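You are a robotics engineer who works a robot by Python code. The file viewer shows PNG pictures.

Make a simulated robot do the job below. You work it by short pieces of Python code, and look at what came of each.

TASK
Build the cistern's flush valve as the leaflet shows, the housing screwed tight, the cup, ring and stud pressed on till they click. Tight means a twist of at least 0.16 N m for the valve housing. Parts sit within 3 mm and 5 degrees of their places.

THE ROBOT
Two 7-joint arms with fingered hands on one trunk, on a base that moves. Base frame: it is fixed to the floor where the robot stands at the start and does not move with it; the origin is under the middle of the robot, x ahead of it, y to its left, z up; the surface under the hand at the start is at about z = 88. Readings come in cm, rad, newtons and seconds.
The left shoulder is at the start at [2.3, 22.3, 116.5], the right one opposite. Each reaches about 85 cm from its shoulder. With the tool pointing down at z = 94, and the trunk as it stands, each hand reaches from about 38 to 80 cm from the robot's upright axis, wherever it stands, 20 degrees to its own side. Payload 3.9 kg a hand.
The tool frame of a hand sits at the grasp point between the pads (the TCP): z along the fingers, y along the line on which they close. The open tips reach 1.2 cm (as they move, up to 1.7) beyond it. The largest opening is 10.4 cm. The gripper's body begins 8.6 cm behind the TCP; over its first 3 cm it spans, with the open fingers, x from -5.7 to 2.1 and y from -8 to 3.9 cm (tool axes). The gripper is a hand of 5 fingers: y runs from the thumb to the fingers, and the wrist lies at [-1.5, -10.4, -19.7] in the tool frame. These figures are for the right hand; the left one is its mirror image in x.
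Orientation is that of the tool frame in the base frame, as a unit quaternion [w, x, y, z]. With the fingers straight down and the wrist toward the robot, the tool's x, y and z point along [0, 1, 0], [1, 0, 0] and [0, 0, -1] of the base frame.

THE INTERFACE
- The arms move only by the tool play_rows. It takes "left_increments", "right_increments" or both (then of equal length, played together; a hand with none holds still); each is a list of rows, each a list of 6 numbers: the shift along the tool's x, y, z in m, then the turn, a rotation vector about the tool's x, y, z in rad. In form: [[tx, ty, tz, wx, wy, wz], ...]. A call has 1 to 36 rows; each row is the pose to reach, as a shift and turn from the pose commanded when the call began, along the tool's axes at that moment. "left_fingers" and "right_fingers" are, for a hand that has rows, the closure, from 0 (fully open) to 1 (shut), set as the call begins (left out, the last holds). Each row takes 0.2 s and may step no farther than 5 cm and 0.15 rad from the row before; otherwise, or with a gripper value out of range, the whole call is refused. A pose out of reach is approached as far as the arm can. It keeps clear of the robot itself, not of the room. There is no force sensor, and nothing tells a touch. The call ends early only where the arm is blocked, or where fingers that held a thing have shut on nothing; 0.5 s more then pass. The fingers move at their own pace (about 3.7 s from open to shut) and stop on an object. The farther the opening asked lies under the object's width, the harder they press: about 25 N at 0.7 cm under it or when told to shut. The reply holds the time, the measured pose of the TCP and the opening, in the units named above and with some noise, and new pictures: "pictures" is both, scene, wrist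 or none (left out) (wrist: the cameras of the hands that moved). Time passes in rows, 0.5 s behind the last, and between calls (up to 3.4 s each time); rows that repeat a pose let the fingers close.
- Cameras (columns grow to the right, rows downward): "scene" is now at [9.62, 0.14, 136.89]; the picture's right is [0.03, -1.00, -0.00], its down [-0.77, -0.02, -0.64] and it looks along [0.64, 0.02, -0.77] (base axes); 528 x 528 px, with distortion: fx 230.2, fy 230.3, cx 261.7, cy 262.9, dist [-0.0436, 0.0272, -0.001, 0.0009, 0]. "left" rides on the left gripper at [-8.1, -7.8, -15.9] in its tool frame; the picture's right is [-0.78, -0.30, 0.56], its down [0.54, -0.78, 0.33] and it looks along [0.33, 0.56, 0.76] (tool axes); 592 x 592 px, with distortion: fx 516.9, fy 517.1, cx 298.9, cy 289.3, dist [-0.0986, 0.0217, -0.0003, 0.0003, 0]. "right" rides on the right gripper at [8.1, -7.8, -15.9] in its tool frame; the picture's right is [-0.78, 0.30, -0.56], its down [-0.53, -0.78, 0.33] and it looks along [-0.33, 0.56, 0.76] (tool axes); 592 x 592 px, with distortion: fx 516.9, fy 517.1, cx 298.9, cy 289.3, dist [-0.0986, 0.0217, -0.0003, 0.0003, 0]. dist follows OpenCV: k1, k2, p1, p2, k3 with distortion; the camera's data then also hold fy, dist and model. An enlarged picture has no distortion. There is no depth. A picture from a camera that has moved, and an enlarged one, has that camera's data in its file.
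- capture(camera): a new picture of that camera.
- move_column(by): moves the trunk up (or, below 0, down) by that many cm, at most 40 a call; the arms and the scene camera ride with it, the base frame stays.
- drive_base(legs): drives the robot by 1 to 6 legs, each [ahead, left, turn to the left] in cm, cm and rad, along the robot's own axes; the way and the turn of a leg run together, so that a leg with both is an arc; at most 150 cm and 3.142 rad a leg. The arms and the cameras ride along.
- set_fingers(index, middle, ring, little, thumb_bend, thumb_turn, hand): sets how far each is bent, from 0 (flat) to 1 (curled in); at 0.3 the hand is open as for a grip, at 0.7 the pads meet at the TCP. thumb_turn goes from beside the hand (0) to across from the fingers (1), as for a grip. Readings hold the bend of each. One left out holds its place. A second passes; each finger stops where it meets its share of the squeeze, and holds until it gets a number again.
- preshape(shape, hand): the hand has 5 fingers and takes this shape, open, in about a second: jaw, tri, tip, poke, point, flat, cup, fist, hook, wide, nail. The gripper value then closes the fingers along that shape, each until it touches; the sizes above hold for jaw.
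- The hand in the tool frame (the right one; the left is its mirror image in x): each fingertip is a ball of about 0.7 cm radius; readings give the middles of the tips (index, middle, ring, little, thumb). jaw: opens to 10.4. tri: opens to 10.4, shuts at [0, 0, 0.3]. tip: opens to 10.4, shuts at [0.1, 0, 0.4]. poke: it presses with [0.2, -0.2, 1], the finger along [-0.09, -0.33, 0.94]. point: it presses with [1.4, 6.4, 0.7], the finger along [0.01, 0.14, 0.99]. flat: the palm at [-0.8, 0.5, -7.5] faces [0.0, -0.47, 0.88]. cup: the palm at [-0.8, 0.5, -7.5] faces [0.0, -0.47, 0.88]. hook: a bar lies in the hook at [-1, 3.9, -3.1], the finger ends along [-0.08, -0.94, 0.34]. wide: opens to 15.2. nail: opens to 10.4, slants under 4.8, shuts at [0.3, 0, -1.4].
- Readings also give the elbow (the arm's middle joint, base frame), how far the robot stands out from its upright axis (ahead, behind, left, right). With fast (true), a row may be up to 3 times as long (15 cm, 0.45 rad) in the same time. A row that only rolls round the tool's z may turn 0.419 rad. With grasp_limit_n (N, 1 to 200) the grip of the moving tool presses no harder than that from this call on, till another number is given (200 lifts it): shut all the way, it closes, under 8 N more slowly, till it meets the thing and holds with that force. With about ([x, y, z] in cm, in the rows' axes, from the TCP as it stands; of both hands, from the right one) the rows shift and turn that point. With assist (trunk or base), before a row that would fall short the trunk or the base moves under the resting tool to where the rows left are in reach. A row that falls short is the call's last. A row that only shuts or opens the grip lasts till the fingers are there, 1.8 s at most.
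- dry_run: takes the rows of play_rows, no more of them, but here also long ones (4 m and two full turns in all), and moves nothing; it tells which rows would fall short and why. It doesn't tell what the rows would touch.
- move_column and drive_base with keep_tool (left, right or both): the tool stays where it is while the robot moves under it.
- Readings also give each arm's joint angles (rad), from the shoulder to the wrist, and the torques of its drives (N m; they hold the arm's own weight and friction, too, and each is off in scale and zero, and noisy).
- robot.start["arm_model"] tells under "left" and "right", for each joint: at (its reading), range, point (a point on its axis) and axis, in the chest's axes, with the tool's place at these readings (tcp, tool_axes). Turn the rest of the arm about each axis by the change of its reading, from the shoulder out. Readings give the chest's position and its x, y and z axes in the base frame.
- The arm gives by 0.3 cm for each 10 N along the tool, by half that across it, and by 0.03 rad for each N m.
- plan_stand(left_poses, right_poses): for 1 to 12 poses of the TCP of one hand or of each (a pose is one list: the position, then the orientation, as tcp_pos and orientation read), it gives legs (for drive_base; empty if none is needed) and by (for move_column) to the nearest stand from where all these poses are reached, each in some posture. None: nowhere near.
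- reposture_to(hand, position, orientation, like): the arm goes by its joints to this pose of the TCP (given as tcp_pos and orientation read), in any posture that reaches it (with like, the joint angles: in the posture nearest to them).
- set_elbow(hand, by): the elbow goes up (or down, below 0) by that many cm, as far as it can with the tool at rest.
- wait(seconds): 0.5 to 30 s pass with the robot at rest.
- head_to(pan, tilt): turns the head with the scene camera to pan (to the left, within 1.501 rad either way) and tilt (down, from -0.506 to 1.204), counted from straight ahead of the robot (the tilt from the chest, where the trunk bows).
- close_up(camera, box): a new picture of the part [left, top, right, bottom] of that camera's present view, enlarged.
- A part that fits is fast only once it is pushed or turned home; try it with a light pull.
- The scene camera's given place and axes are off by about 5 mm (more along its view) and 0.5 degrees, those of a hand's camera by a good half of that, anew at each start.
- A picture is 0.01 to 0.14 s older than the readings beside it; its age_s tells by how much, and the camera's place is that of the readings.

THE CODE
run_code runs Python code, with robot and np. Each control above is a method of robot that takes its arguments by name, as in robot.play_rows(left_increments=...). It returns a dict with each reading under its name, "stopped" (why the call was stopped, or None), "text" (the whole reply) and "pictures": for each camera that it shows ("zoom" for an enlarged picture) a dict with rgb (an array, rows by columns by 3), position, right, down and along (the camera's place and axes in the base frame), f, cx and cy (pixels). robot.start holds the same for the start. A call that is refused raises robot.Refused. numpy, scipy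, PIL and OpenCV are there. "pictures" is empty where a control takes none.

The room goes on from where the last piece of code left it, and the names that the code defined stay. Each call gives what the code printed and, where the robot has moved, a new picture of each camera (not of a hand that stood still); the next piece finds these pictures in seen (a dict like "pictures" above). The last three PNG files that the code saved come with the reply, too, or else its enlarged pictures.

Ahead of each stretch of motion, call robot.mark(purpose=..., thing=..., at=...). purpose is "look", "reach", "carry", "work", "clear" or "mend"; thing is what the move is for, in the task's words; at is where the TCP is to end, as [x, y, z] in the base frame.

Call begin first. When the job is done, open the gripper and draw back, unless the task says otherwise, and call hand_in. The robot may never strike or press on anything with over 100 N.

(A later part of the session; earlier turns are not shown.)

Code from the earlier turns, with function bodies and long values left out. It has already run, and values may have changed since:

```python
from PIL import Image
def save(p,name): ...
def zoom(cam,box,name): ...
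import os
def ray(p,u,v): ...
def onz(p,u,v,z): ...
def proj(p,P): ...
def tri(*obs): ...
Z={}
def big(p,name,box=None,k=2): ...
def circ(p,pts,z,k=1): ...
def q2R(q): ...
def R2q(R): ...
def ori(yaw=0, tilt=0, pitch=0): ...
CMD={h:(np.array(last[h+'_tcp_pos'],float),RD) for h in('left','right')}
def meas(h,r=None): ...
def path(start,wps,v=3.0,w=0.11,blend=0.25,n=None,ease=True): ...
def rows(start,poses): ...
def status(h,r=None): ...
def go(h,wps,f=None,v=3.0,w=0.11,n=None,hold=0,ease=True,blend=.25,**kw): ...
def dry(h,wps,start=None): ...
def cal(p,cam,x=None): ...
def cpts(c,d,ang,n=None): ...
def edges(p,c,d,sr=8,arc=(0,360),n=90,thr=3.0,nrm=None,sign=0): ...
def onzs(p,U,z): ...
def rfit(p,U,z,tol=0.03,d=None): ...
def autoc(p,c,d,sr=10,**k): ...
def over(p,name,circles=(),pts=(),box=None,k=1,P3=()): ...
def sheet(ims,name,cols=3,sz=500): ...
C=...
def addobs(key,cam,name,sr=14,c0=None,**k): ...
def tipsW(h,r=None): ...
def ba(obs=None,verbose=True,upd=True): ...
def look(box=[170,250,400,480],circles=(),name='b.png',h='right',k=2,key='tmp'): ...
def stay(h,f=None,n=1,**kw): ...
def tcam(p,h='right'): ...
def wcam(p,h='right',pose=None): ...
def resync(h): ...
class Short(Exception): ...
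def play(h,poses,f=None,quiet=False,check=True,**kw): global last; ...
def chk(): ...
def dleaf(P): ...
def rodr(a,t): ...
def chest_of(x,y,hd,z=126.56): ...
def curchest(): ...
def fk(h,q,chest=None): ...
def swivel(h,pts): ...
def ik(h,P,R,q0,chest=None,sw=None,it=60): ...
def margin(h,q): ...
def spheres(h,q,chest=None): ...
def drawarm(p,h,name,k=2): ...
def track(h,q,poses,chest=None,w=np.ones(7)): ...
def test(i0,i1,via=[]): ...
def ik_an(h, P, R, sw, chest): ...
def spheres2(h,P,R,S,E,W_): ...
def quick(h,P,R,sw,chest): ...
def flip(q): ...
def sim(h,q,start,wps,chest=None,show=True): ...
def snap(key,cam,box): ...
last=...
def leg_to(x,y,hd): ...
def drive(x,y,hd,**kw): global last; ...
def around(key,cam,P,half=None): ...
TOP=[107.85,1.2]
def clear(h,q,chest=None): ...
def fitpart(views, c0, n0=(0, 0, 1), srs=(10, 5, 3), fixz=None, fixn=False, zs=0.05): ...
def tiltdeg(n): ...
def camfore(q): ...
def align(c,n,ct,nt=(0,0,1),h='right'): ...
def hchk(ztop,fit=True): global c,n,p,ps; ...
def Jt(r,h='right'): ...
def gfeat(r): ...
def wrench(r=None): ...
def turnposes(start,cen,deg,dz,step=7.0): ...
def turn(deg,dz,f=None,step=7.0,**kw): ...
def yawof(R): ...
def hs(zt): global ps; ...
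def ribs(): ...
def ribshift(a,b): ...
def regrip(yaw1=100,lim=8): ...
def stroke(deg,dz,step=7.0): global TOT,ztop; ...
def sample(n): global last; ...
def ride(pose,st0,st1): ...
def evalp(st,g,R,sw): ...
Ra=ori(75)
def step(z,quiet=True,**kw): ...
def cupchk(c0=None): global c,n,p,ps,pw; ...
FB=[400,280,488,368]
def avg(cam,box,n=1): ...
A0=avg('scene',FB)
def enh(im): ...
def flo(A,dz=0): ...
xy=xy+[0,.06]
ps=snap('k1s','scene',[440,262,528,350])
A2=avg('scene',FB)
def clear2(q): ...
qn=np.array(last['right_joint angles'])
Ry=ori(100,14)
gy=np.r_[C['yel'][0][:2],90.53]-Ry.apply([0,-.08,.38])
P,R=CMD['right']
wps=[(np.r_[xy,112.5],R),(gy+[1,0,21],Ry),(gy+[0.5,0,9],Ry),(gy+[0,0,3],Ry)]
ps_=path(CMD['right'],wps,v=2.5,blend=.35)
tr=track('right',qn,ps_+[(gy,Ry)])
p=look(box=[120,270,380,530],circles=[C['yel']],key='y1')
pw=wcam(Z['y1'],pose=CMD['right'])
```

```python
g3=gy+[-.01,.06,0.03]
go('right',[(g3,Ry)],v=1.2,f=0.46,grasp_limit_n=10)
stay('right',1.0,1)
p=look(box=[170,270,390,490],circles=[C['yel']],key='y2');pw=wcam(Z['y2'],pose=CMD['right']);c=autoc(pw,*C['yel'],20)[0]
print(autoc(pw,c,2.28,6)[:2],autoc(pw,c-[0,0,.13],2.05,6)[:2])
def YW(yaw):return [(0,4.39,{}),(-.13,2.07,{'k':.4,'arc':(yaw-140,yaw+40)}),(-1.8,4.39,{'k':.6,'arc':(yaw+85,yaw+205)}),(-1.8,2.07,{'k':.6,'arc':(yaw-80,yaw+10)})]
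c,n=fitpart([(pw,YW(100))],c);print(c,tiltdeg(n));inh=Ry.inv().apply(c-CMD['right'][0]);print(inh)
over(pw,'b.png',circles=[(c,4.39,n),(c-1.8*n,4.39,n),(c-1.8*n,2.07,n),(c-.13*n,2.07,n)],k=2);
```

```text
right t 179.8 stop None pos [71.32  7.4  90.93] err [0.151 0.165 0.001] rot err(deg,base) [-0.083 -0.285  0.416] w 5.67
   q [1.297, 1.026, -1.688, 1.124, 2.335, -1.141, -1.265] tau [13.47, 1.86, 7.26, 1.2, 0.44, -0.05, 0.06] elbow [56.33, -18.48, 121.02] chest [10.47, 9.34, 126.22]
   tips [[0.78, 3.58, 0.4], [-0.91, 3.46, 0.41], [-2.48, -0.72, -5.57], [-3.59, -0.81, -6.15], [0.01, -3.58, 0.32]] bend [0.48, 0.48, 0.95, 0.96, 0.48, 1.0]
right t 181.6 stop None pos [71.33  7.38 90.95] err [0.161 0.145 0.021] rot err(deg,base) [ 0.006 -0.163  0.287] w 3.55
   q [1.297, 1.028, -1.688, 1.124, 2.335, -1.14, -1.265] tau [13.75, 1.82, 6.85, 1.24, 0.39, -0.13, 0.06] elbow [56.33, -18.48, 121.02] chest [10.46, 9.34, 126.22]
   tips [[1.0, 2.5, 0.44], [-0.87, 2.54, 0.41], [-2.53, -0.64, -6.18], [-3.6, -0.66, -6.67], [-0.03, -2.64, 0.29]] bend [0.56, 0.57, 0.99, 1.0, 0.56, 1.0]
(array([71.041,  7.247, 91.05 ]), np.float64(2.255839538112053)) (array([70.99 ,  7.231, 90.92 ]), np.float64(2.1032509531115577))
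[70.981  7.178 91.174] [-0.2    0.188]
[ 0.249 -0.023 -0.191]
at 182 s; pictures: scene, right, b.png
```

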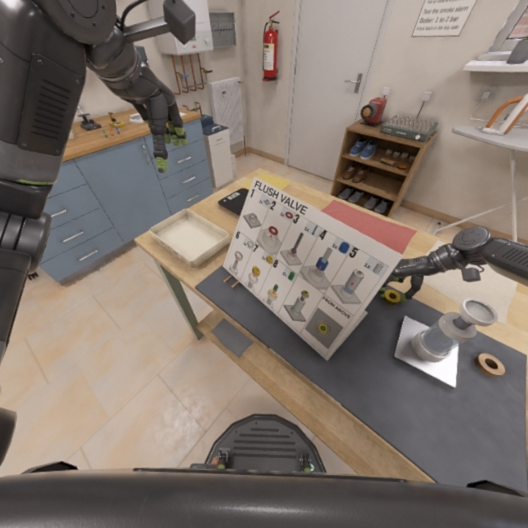

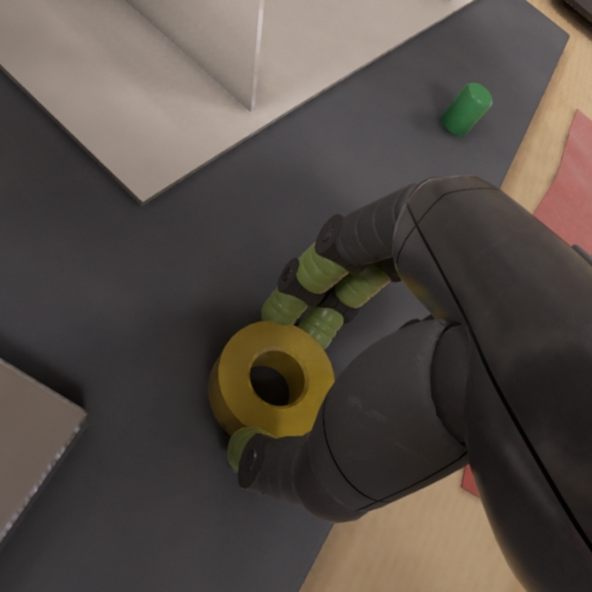

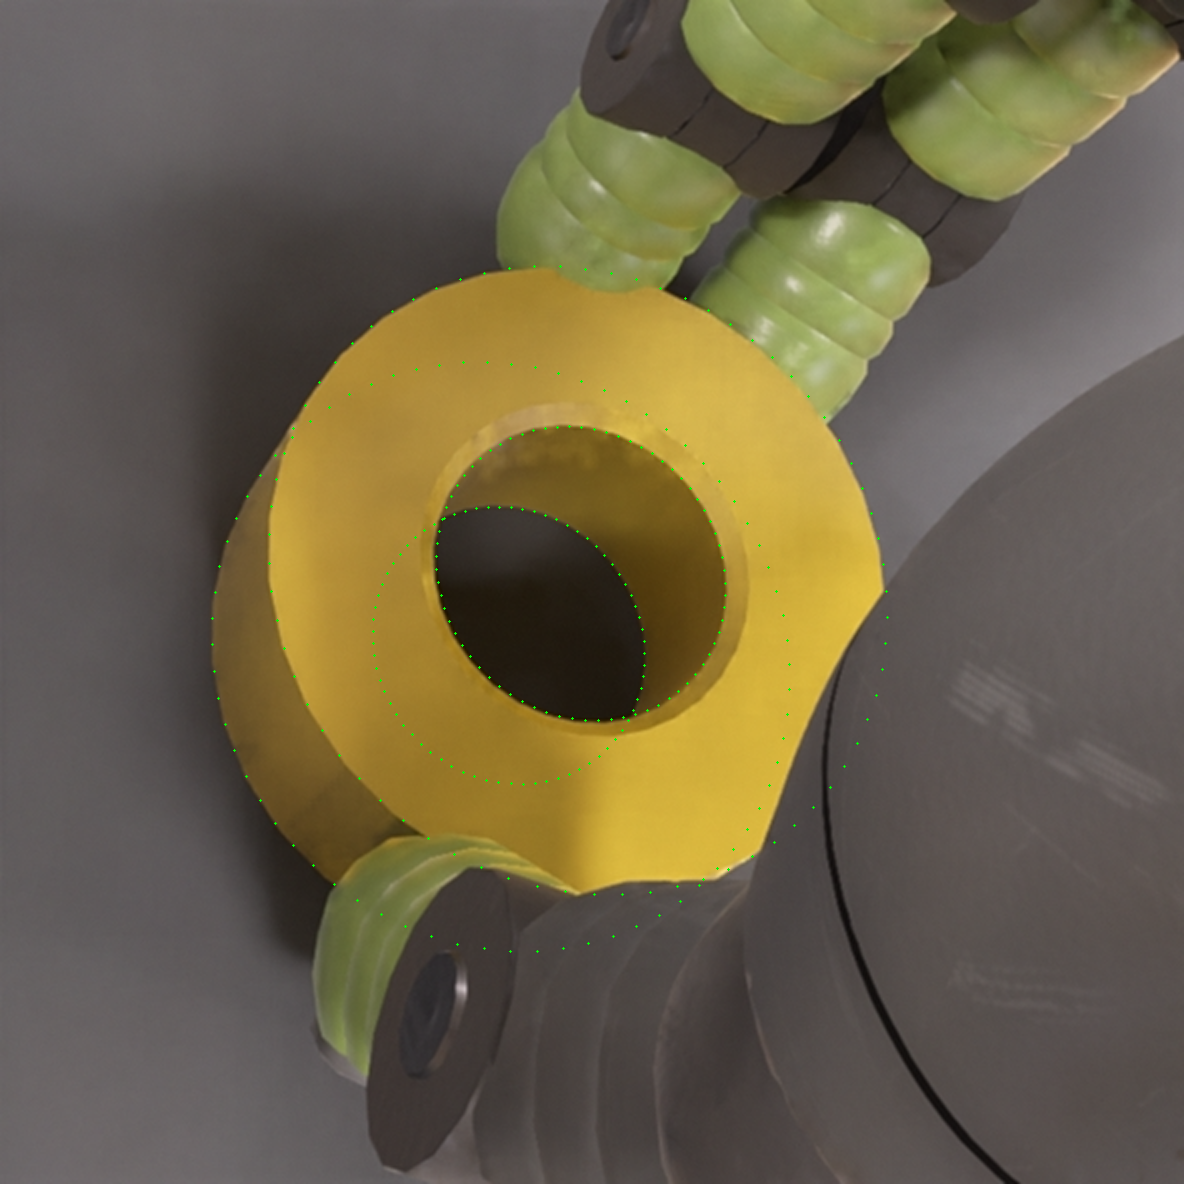

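```python
robot.mark(purpose='carry',thing='yellow ring',at=[60.65,-4.3,109.8])
Ri=ori(75,14);ty=np.array([60.47,-4.2,111.7])-Ri.apply(inh)
wps=[(g3+[0.8,0,8],Ry),(g3+[1,0,22.5],ori(92,14)),(ty+[1,1,1.8],Ri),(ty,Ri)]
ps_=path(CMD['right'],wps,v=2.5,blend=.35);print(min(clear('right',x) for x,_ in track('right',last['right_joint angles'],ps_)))
play('right',ps_+[ps_[-1]])
YS=[(0,4.39,{'k':.6}),(-.13,2.07,{'k':.3,'arc':(-100,50)}),(-1.8,4.39,{'k':.4,'arc':(100,215)})]
def ringchk(c0=None,inside=False):
    global p,pw,ps,c,n
    Pm,Rm=meas('right');c0=Pm+Rm.apply(inh) if c0 is None else np.array(c0,float)
    snap('k1','right',[150,280,380,510]);pw=wcam(Z['k1'],pose=(Pm,Rm));ps=snap('k1s','scene',[440,262,528,350])
    yw=YW(75);yw=[yw[0],yw[1],yw[3]] if inside else yw
    c,n=fitpart([(pw,yw)],c0);cw,_=fitpart([(pw,[(0,5.41,{'arc':(100,260)}),(-1.2,5.41,{'arc':(160,250),'k':.6})])],[60.5,-4.2,109.02],fixn=True,fixz=109.02,srs=(14,6,3));print('wrist: ring',c,tiltdeg(n),'cup',cw,'rel',c-cw,'in hand',Rm.inv().apply(c-Pm))
    c2u=autoc(ps,*C['cup2'],5,arc=(90,240))[0];c2,n2=fitpart([(ps,YS[:2] if inside else YS)],c2u+c-cw,n,fixz=109.02+c[2]-cw[2],zs=.005);print('scene: ring',c2,tiltdeg(n2),'cup',c2u,'rel',c2-c2u)
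    over(pw,'b.png',circles=[(c,4.39,n),(c-1.8*n,4.39,n),(cw,5.41)],k=2);over(ps,'a.png',circles=[(c2,4.39,n2),(c2-1.8*n2,4.39,n2),(c2u,5.41)],k=2)
    return c-cw,c2-c2u
r1,r2=ringchk()
```

```text
(3.2, 'cam-stem')
right t 185.9 stop None pos [ 60.69  -4.28 111.52] err [ 0.025 -0.052  0.065] rot err(deg,base) [0.049 0.014 0.286] w 3.61
   q [1.744, 1.759, -1.585, 1.943, 2.108, -1.264, -0.478] tau [4.14, -3.78, 7.72, 1.07, 0.39, 0.54, 0.03] elbow [41.64, -35.71, 125.6] chest [10.39, 9.08, 126.43]
   tips [[1.0, 2.5, 0.44], [-0.88, 2.5, 0.41], [-2.46, -0.31, -6.56], [-3.75, -0.55, -7.13], [-0.03, -2.64, 0.29]] bend [0.56, 0.57, 1.0, 1.0, 0.56, 1.0]
wrist: ring [ 60.511  -4.253 111.782] [ 0.481 -0.44 ] cup [ 60.539  -4.205 109.024] rel [-0.028 -0.049  2.758] in hand [ 0.238 -0.02  -0.211]
scene: ring [ 60.317  -4.323 111.778] [-2.687  6.06 ] cup [ 60.504  -4.361 109.02 ] rel [-0.187  0.038  2.758]
at 186 s; pictures: scene, right, b.png, a.png
```

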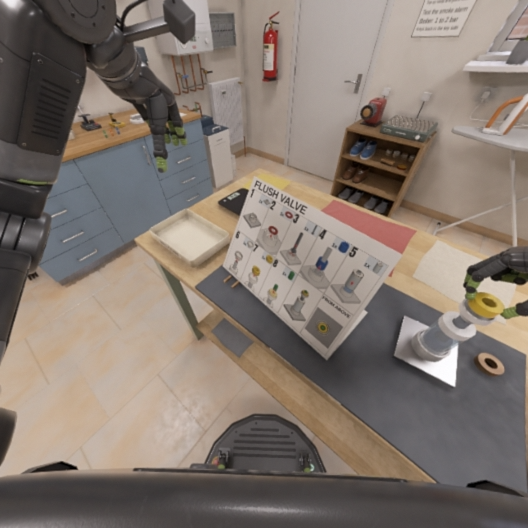

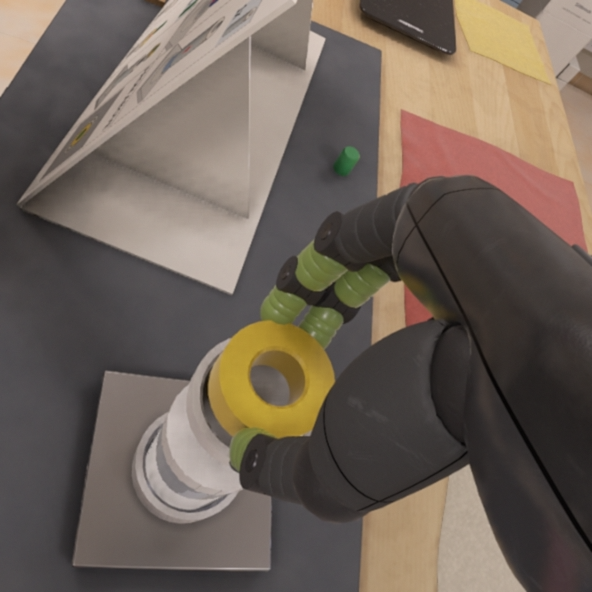

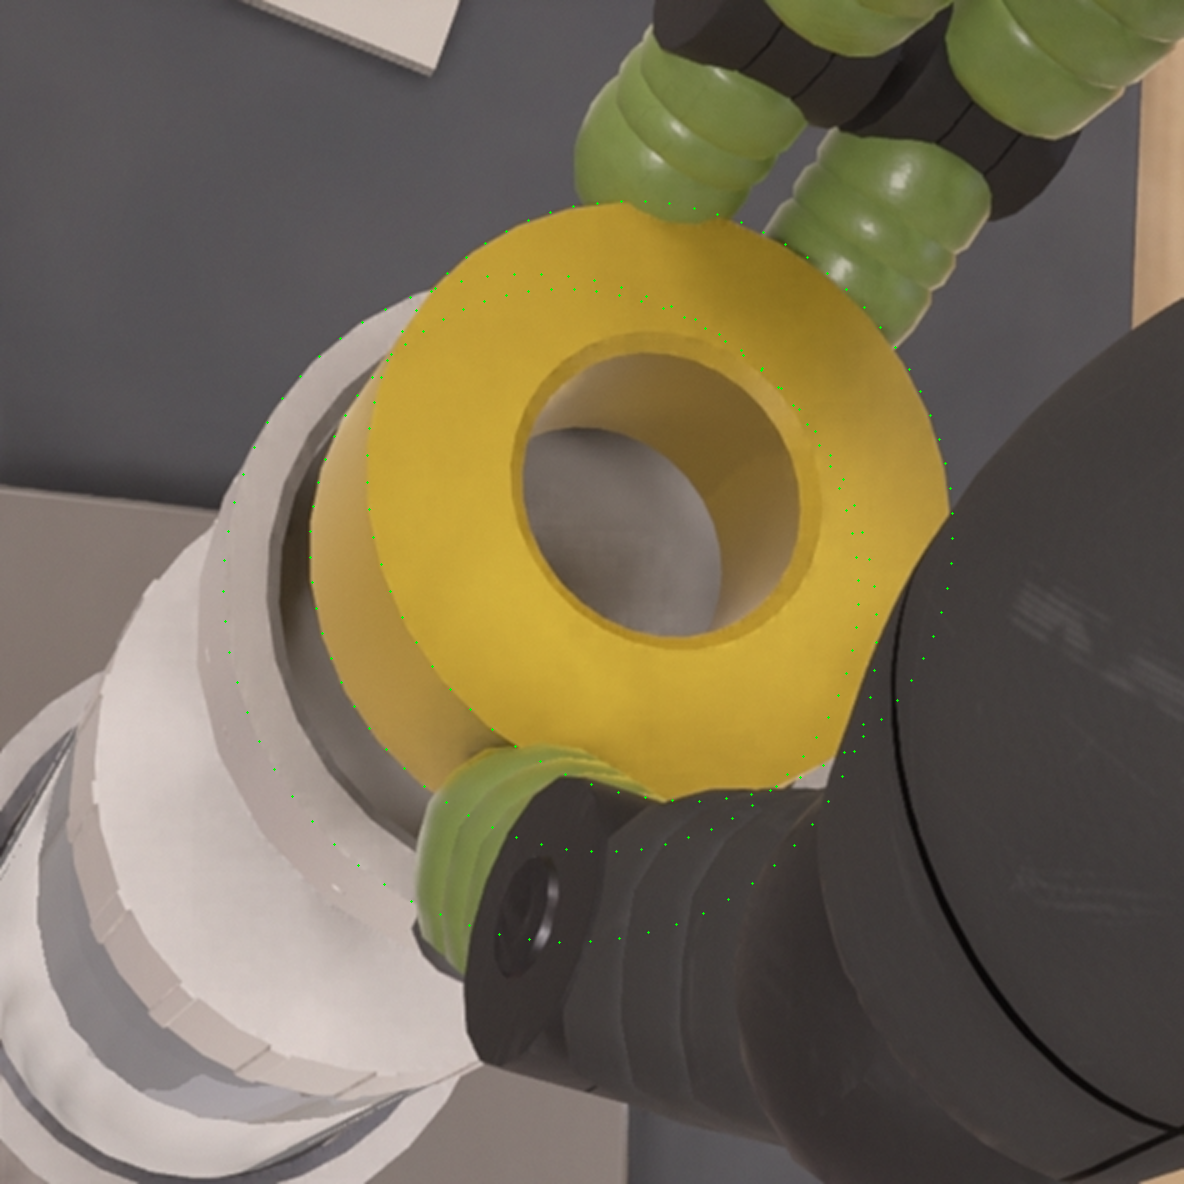

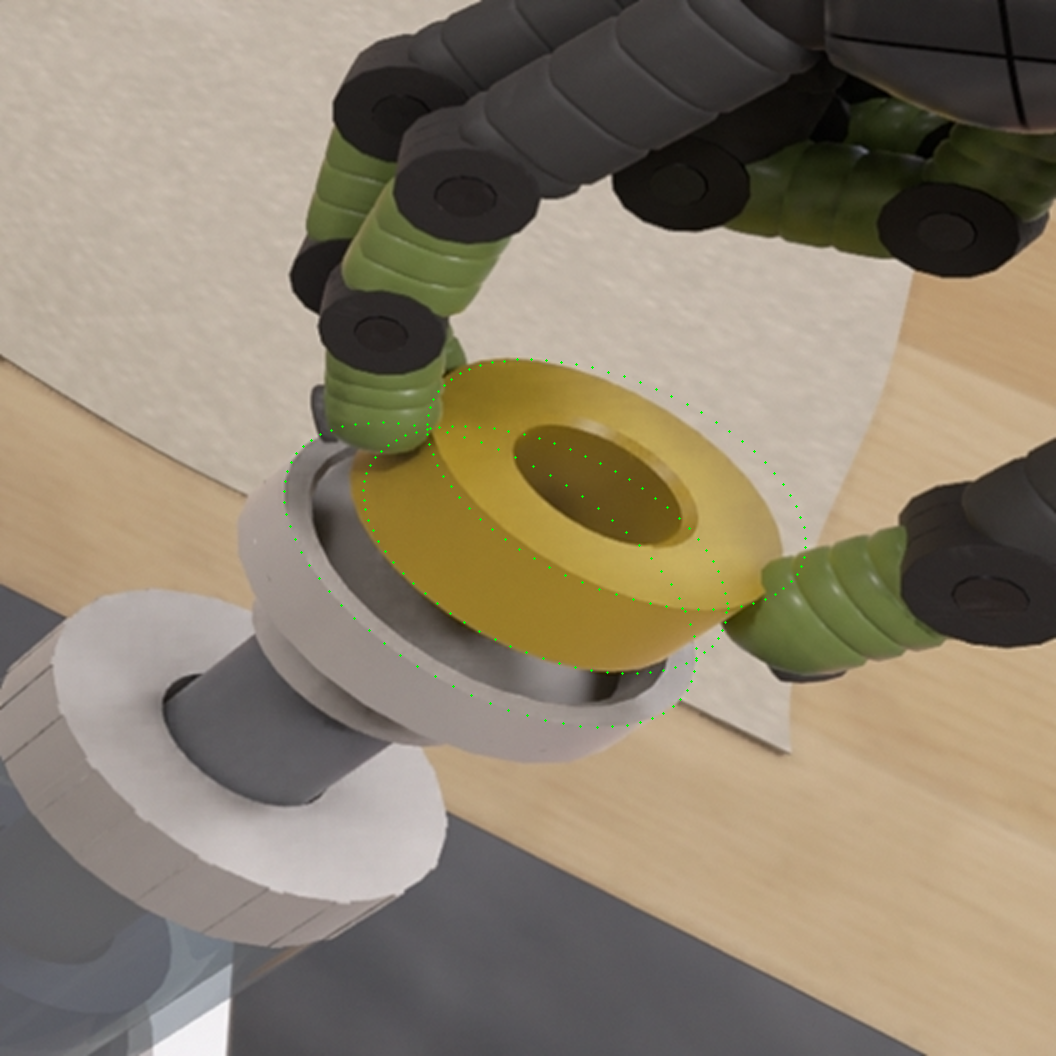

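```python
def relz(pw,cw_part,cw_ref,ps,cs_part,cs_ref):
    # wrist: part is fixed, reference slides along its ray; scene: reference fixed, part slides
    a=cw_ref-pw['position'];a=a/a[2];b=cs_part-ps['position'];b=b/b[2]
    A=np.c_[-a,-b];t=np.linalg.lstsq(A*np.array([[1],[1],[30]]),((cs_part-cs_ref)-(cw_part-cw_ref))*[1,1,30],rcond=None)[0]
    return cw_part-(cw_ref+a*t[0]),cs_part+b*t[1]-cs_ref
def ringchk(c0=None,inside=False):
    global p,pw,ps,c,n
    Pm,Rm=meas('right');c0=Pm+Rm.apply(inh) if c0 is None else np.array(c0,float)
    snap('k1','right',[150,280,380,510]);pw=wcam(Z['k1'],pose=(Pm,Rm));ps=snap('k1s','scene',[440,262,528,350])
    yw=YW(75);yw=[yw[0],yw[1],yw[3]] if inside else yw
    c,n=fitpart([(pw,yw)],c0);cw,_=fitpart([(pw,[(0,5.41,{'arc':(100,260)}),(-1.2,5.41,{'arc':(160,250),'k':.6})])],[60.5,-4.2,109.02],fixn=True,fixz=109.02,srs=(14,6,3))
    c2u=autoc(ps,*C['cup2'],5,arc=(90,240))[0];g0=c2u+c-cw;best=None
    for dz in (-.3,-.15,0,.15,.3):
        c2,n2=fitpart([(ps,YS[:2] if inside else YS)],g0+[0,0,dz],n,fixz=g0[2]+dz,zs=.005,fixn=True);sc=len(edges(ps,c2,4.39,1.5,nrm=n2))+len(edges(ps,c2-.13*n2,2.07,1.5,nrm=n2))
        if best is None or sc>best[0]:best=(sc,c2,n2)
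    sc,c2,n2=best;a,b=relz(pw,c,cw,ps,c2,c2u);print('ring-cup',a,b,'tilt',tiltdeg(n),tiltdeg(n2),'score',sc,'in hand',Rm.inv().apply(c-Pm),'cup',c2u)
    over(pw,'b.png',circles=[(c,4.39,n),(c-1.8*n,4.39,n),(cw,5.41)],k=2);over(ps,'a.png',circles=[(c2,4.39,n2),(c2-1.8*n2,4.39,n2),(c2u,5.41)],k=2)
    return (a+b)/2
rel=ringchk()
```

```text
ring-cup [0.035 0.03  2.521] [0.021 0.016 2.521] tilt [ 0.482 -0.448] [ 0.052 -0.256] score 174 in hand [ 0.238 -0.02  -0.211] cup [ 60.506  -4.361 109.02 ]
at 186 s; pictures: b.png, a.png
```

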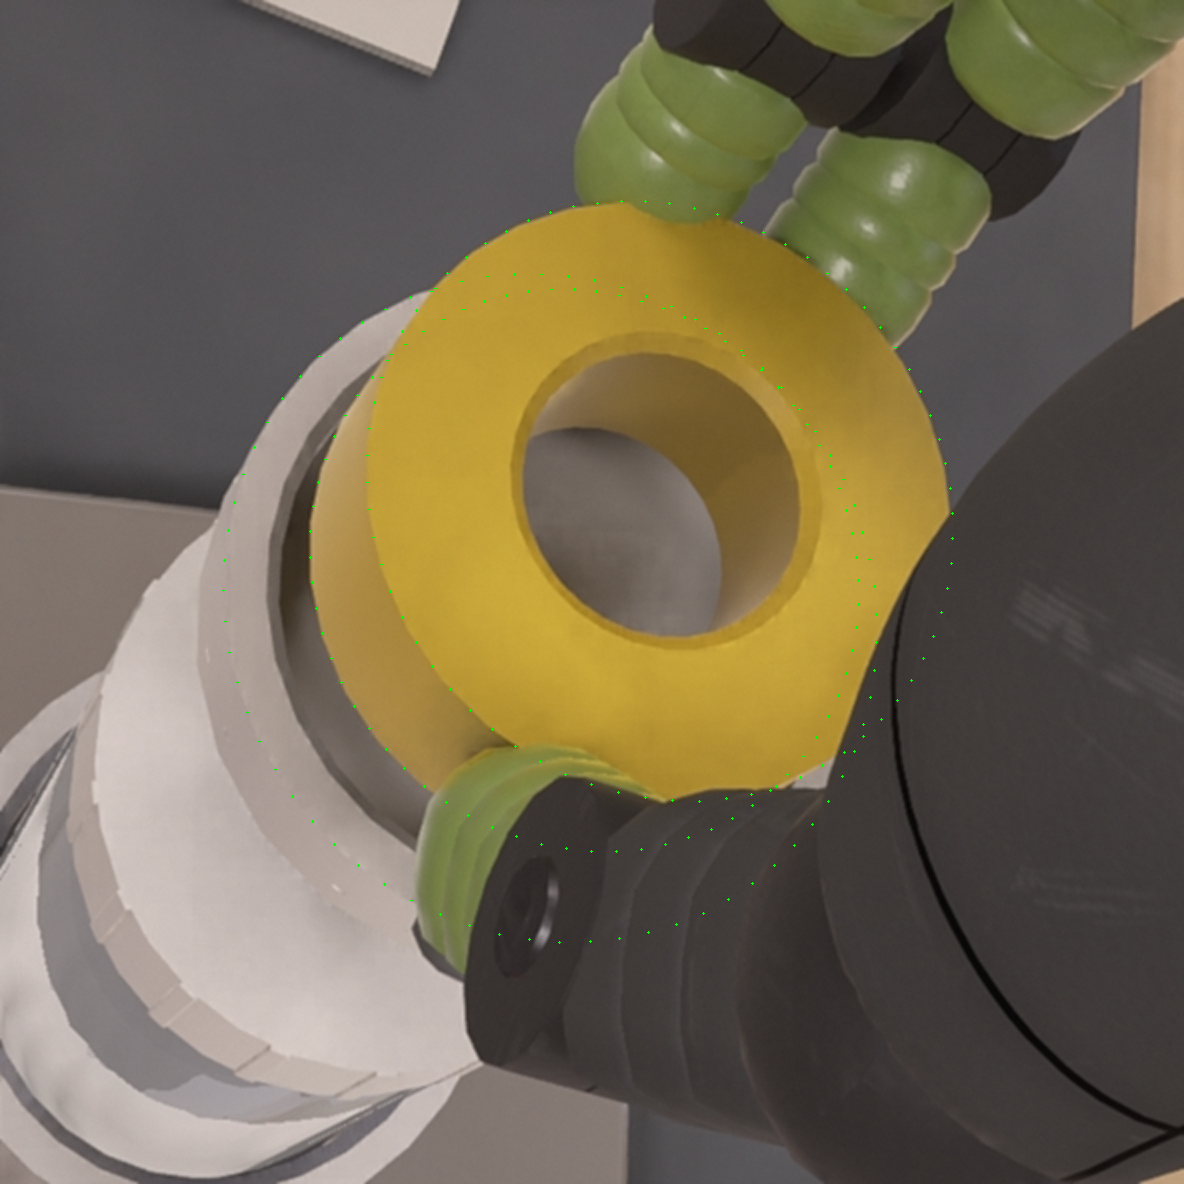

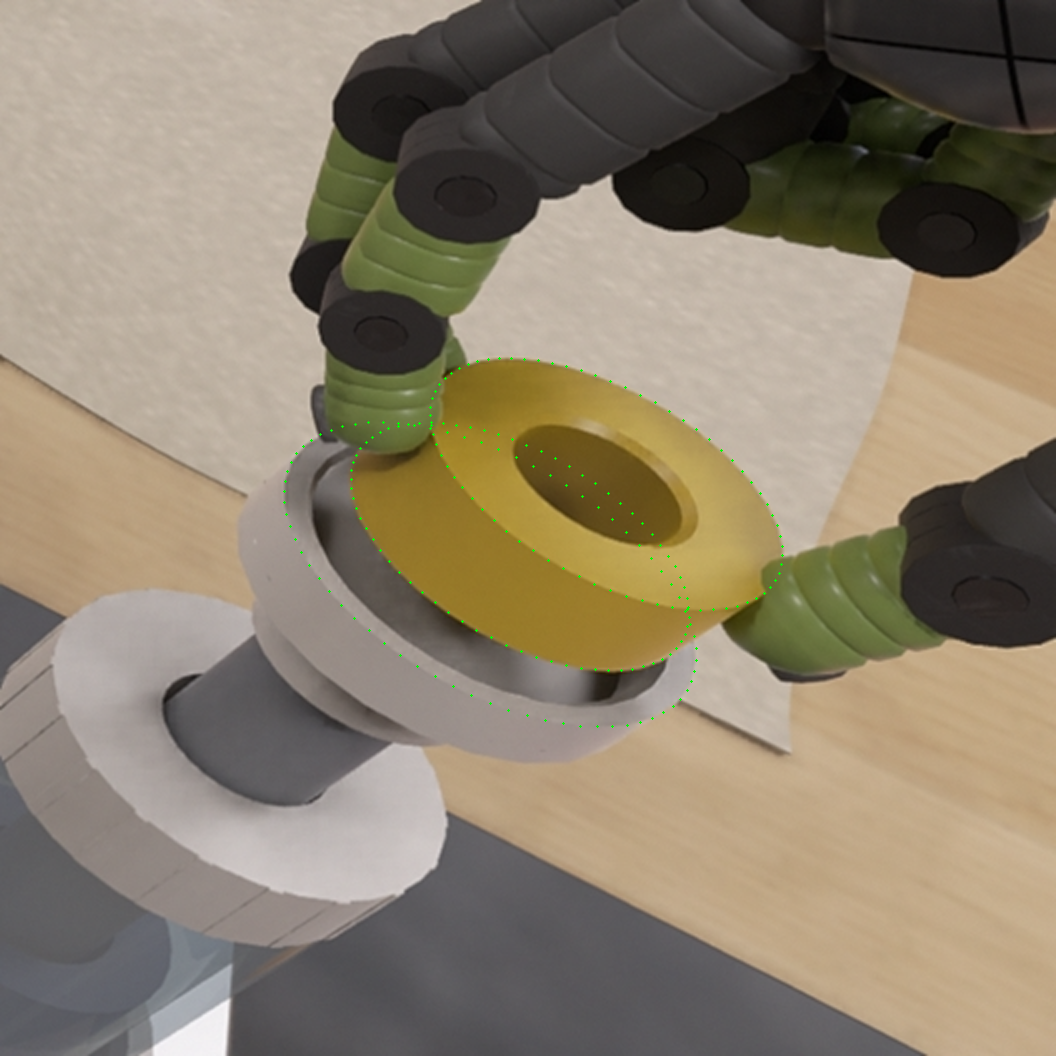

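```python
xy=CMD['right'][0][:2]-rel[:2]
for z in (110.2,109.9,109.65):
    w=step(z)
    if w[2]>4:break
rel=ringchk(inside=True)
```

```text
cmd 110.2 pos [ 60.71  -4.25 110.45] F [0.4 1.4 5.9] w 3.63 tips [[1.0, 2.5, 0.44], [-0.83, 2.39, 0.27], [-0.03, -2.64, 0.29]]
ring-cup [ 0.016 -0.012  1.467] [-0.006 -0.033  1.467] tilt [-0.672 -0.864] [-0.999 -0.635] score 174 in hand [ 0.231 -0.016 -0.175] cup [ 60.563  -4.305 109.02 ]
at 187 s; pictures: scene, right, b.png, a.png
```

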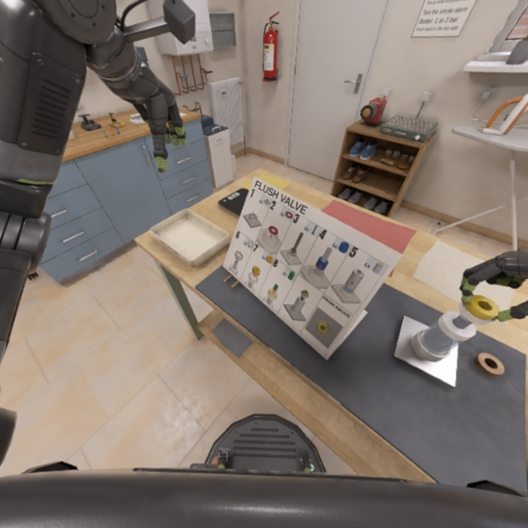

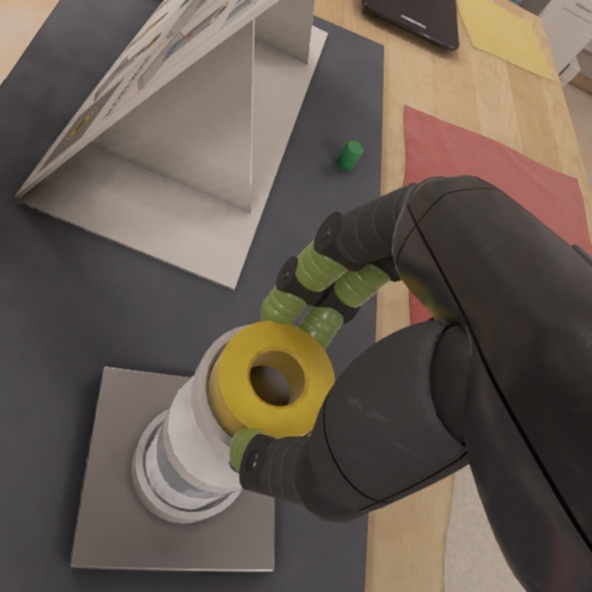

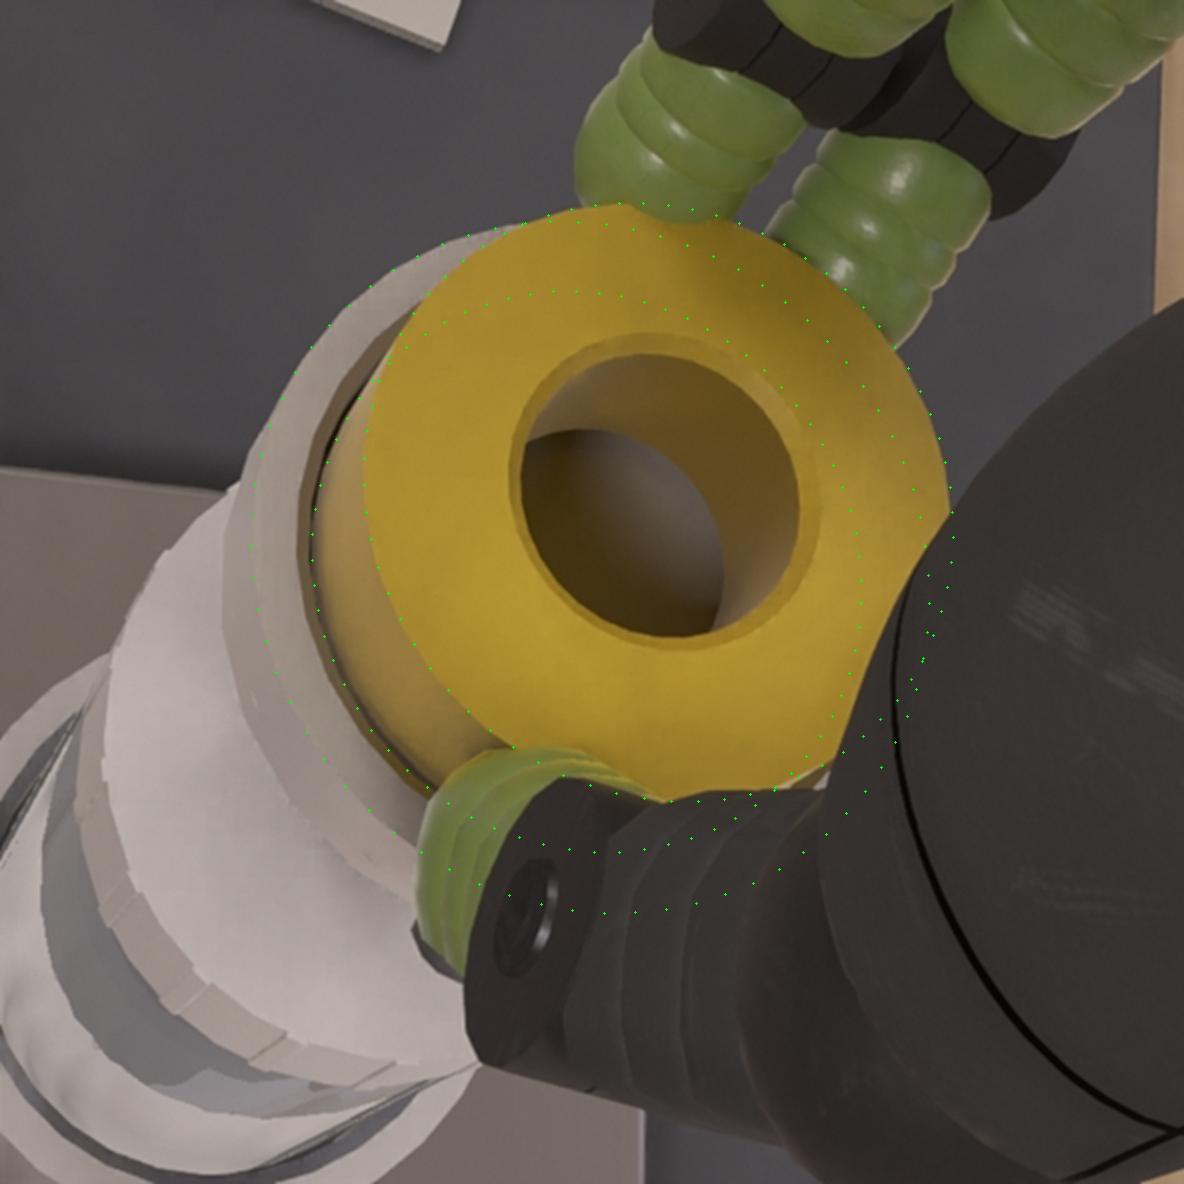

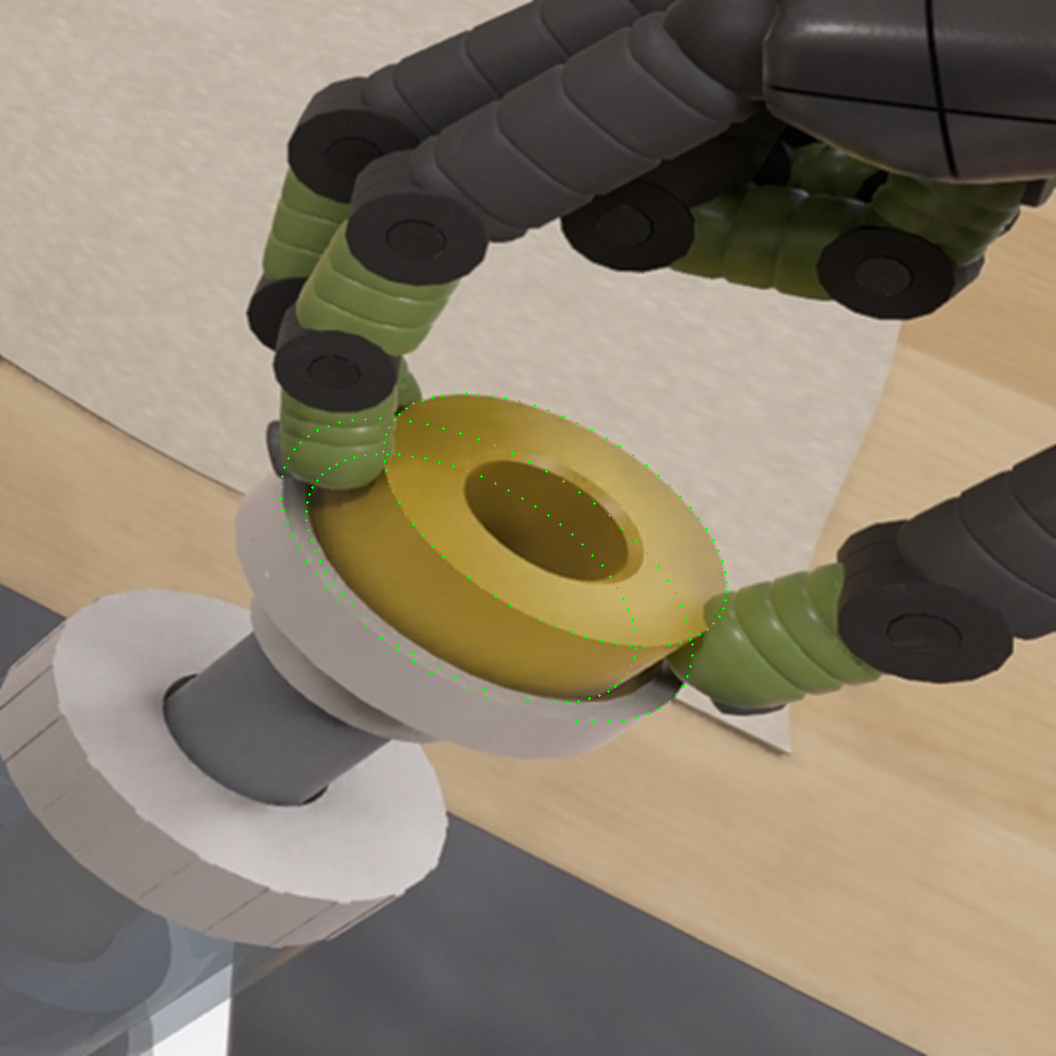

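```python
P,R=CMD['right'];play('right',[(np.r_[xy,110.45],R),(np.r_[xy,110.5],R)],0.45,quiet=True,grasp_limit_n=200)
rel=ringchk(c0=[60.53,-4.22,110.4],inside=True)
robot.mark(purpose='work',thing='yellow ring',at=[60.45,-4.35,111.1])
xy=np.array([60.47,-4.2])+Ra.apply([0,-.15,0])[:2]
go('right',[(np.r_[P[:2],112.3],ori(75,7)),(np.r_[xy,112.6],Ra)],v=1.2,w=.08,quiet=True)
go('right',[(np.r_[xy,112.0],Ra)],f=0.85,n=5)
def ringtop(z0=110.2,name='a.png'):
    global ps
    ps=snap('k1s','scene',[440,262,528,350]);c2u=autoc(ps,*C['cup2'],5,arc=(90,240))[0];best=None
    for z in np.arange(109.8,110.6,.15):
        c2,n2=fitpart([(ps,[(0,4.39,{'k':.5})])],np.r_[c2u[:2],z],fixz=z,zs=.005,fixn=True,srs=(8,5,3));sc=len(edges(ps,c2,4.39,1.5,nrm=n2,thr=4))
        if best is None or sc>best[0]:best=(sc,c2,n2)
    sc,c2,n2=best;o=ps['position'];dv=(c2-o)[:2];X=o+(c2-o)*(((c2u-o)[:2]@dv)/(dv@dv));print('cup',c2u,'ring above cup',X-c2u,tiltdeg(n2),sc)
    over(ps,name,circles=[(X,4.39,n2),(c2u,5.41)],k=2);return X
X=ringtop();p=look(box=[170,270,390,490],circles=[(X,4.39)])
```

```text
ring-cup [-0.176 -0.347  2.041] [-0.243 -0.411  2.041] tilt [-1.398  2.303] [-1.432  2.343] score 62 in hand [ 0.367 -0.288 -0.445] cup [ 60.501  -4.362 109.02 ]
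right t 191.4 stop None pos [ 60.5   -4.46 112.14] err [ 0.069 -0.115  0.14 ] rot err(deg,base) [ 0.227 -0.03   0.295] w 1.47
   q [1.817, 1.834, -1.573, 2.121, 1.902, -1.208, -0.431] tau [2.89, -4.73, 7.47, 0.67, 0.04, 0.74, 0.06] elbow [39.36, -36.76, 124.68] chest [10.38, 9.09, 126.44]
   tips [[0.92, 1.49, 0.37], [-0.88, 1.5, 0.41], [-2.56, -0.75, -5.47], [-3.7, -0.8, -6.2], [-0.07, -1.6, 0.31]] bend [0.64, 0.64, 0.95, 0.96, 0.64, 1.0]
cup [ 60.508  -4.367 109.02 ] ring above cup [-0.009 -0.02   1.097] [ 0.194 -0.11 ] 72
at 191 s; pictures: scene, right, a.png, b.png
```

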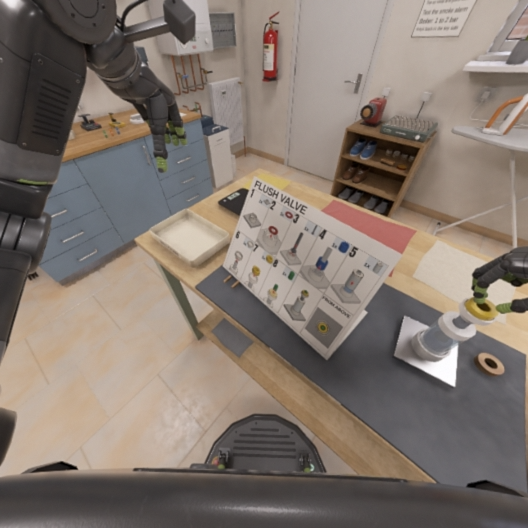

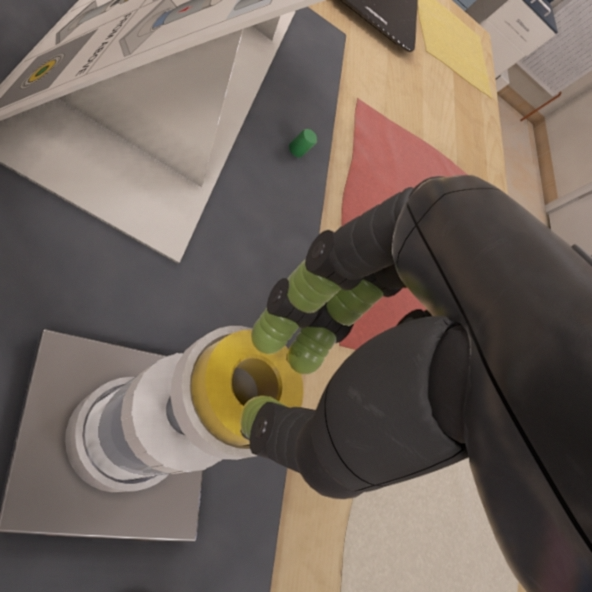

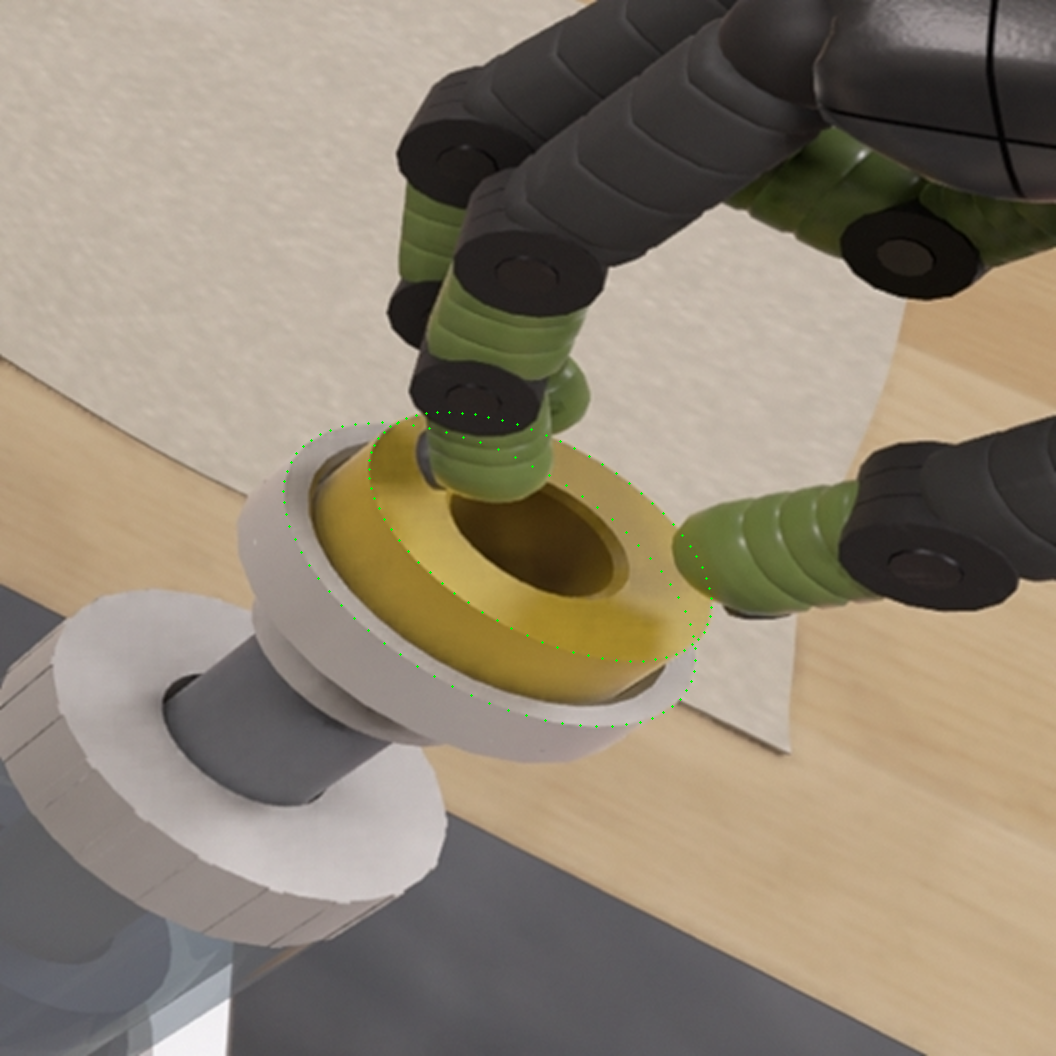

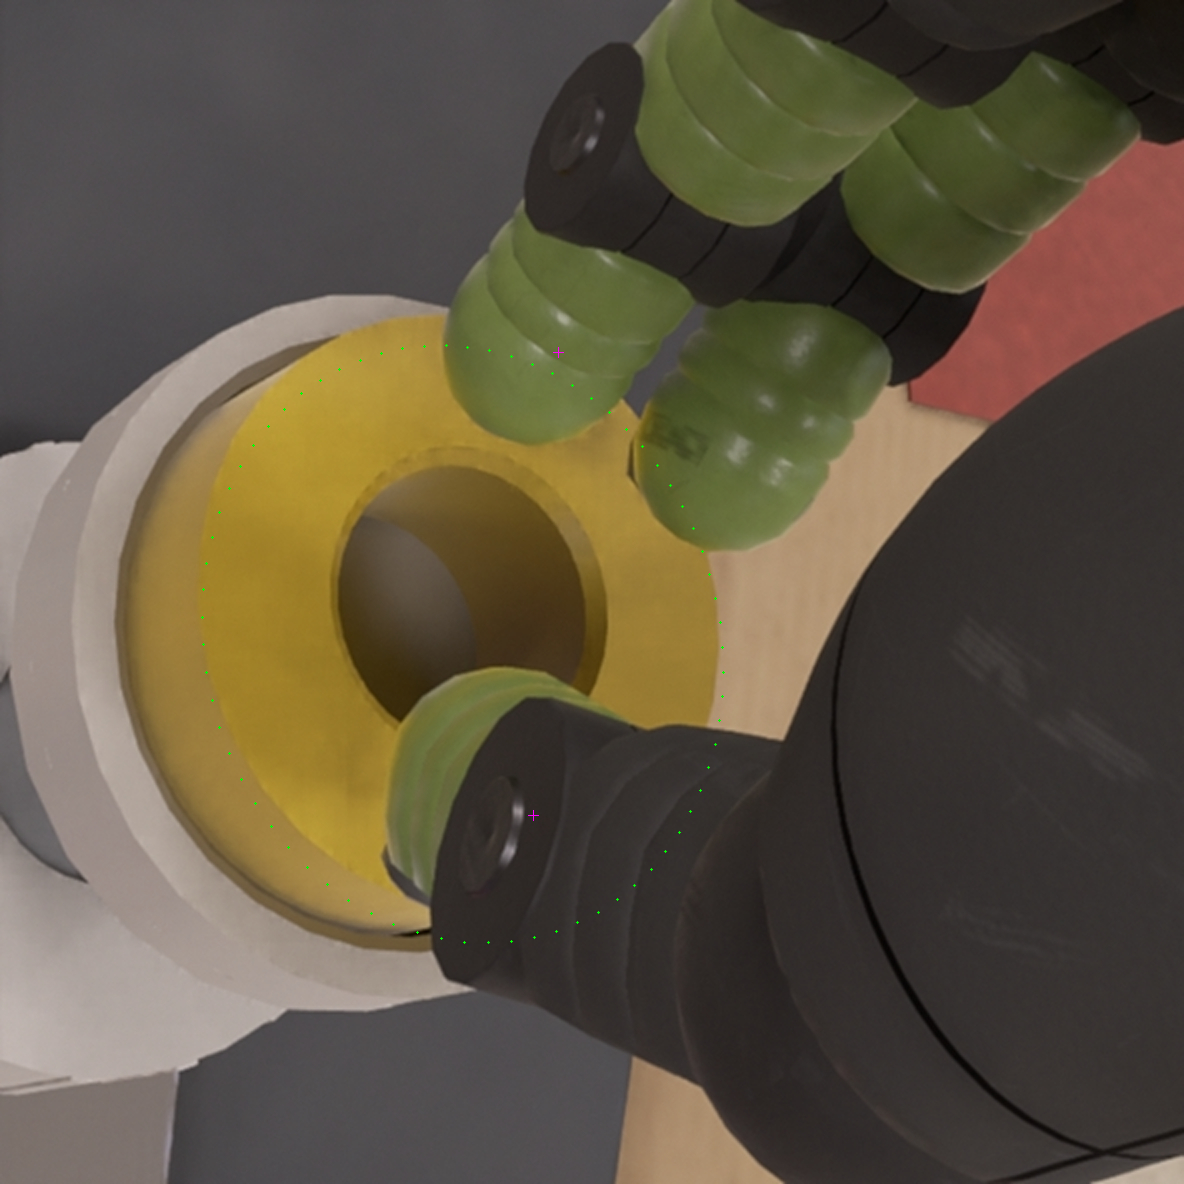

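```python
robot.mark(purpose='work',thing='ring (press on till it clicks)',at=[float(xy[0]),float(xy[1]),110.9])
for z in (111.2,110.7,110.3,110.0):
    w=step(z)
    if abs(w[2])>21: break
X=ringtop()
look([150,280,380,510])
```

```text
cmd 111.2 pos [ 60.54  -4.36 111.36] F [-0.2 -0.8  3.5] w 1.46 tips [[0.92, 1.49, 0.37], [-0.88, 1.5, 0.41], [-0.07, -1.6, 0.31]]
cmd 110.7 pos [ 60.49  -4.35 111.31] F [-0.5 -0.4 12.4] w 1.53 tips [[0.92, 1.49, 0.37], [-0.88, 1.5, 0.41], [-0.07, -1.6, 0.31]]
cmd 110.3 pos [ 60.36  -4.39 111.21] F [-0.7 -3.7 20.7] w 1.64 tips [[0.86, 1.46, 0.43], [-0.88, 1.5, 0.41], [-0.07, -1.6, 0.31]]
cmd 110.0 pos [ 60.34  -4.41 111.19] F [ 0.6 -2.5 27.4] w 1.78 tips [[0.86, 1.5, 0.38], [-0.92, 1.49, 0.41], [-0.07, -1.6, 0.31]]
cup [ 60.441  -4.317 109.02 ] ring above cup [0.002 0.003 1.018] [-0.037 -0.174] 62
at 194 s; pictures: scene, right, left, a.png, b.png
```

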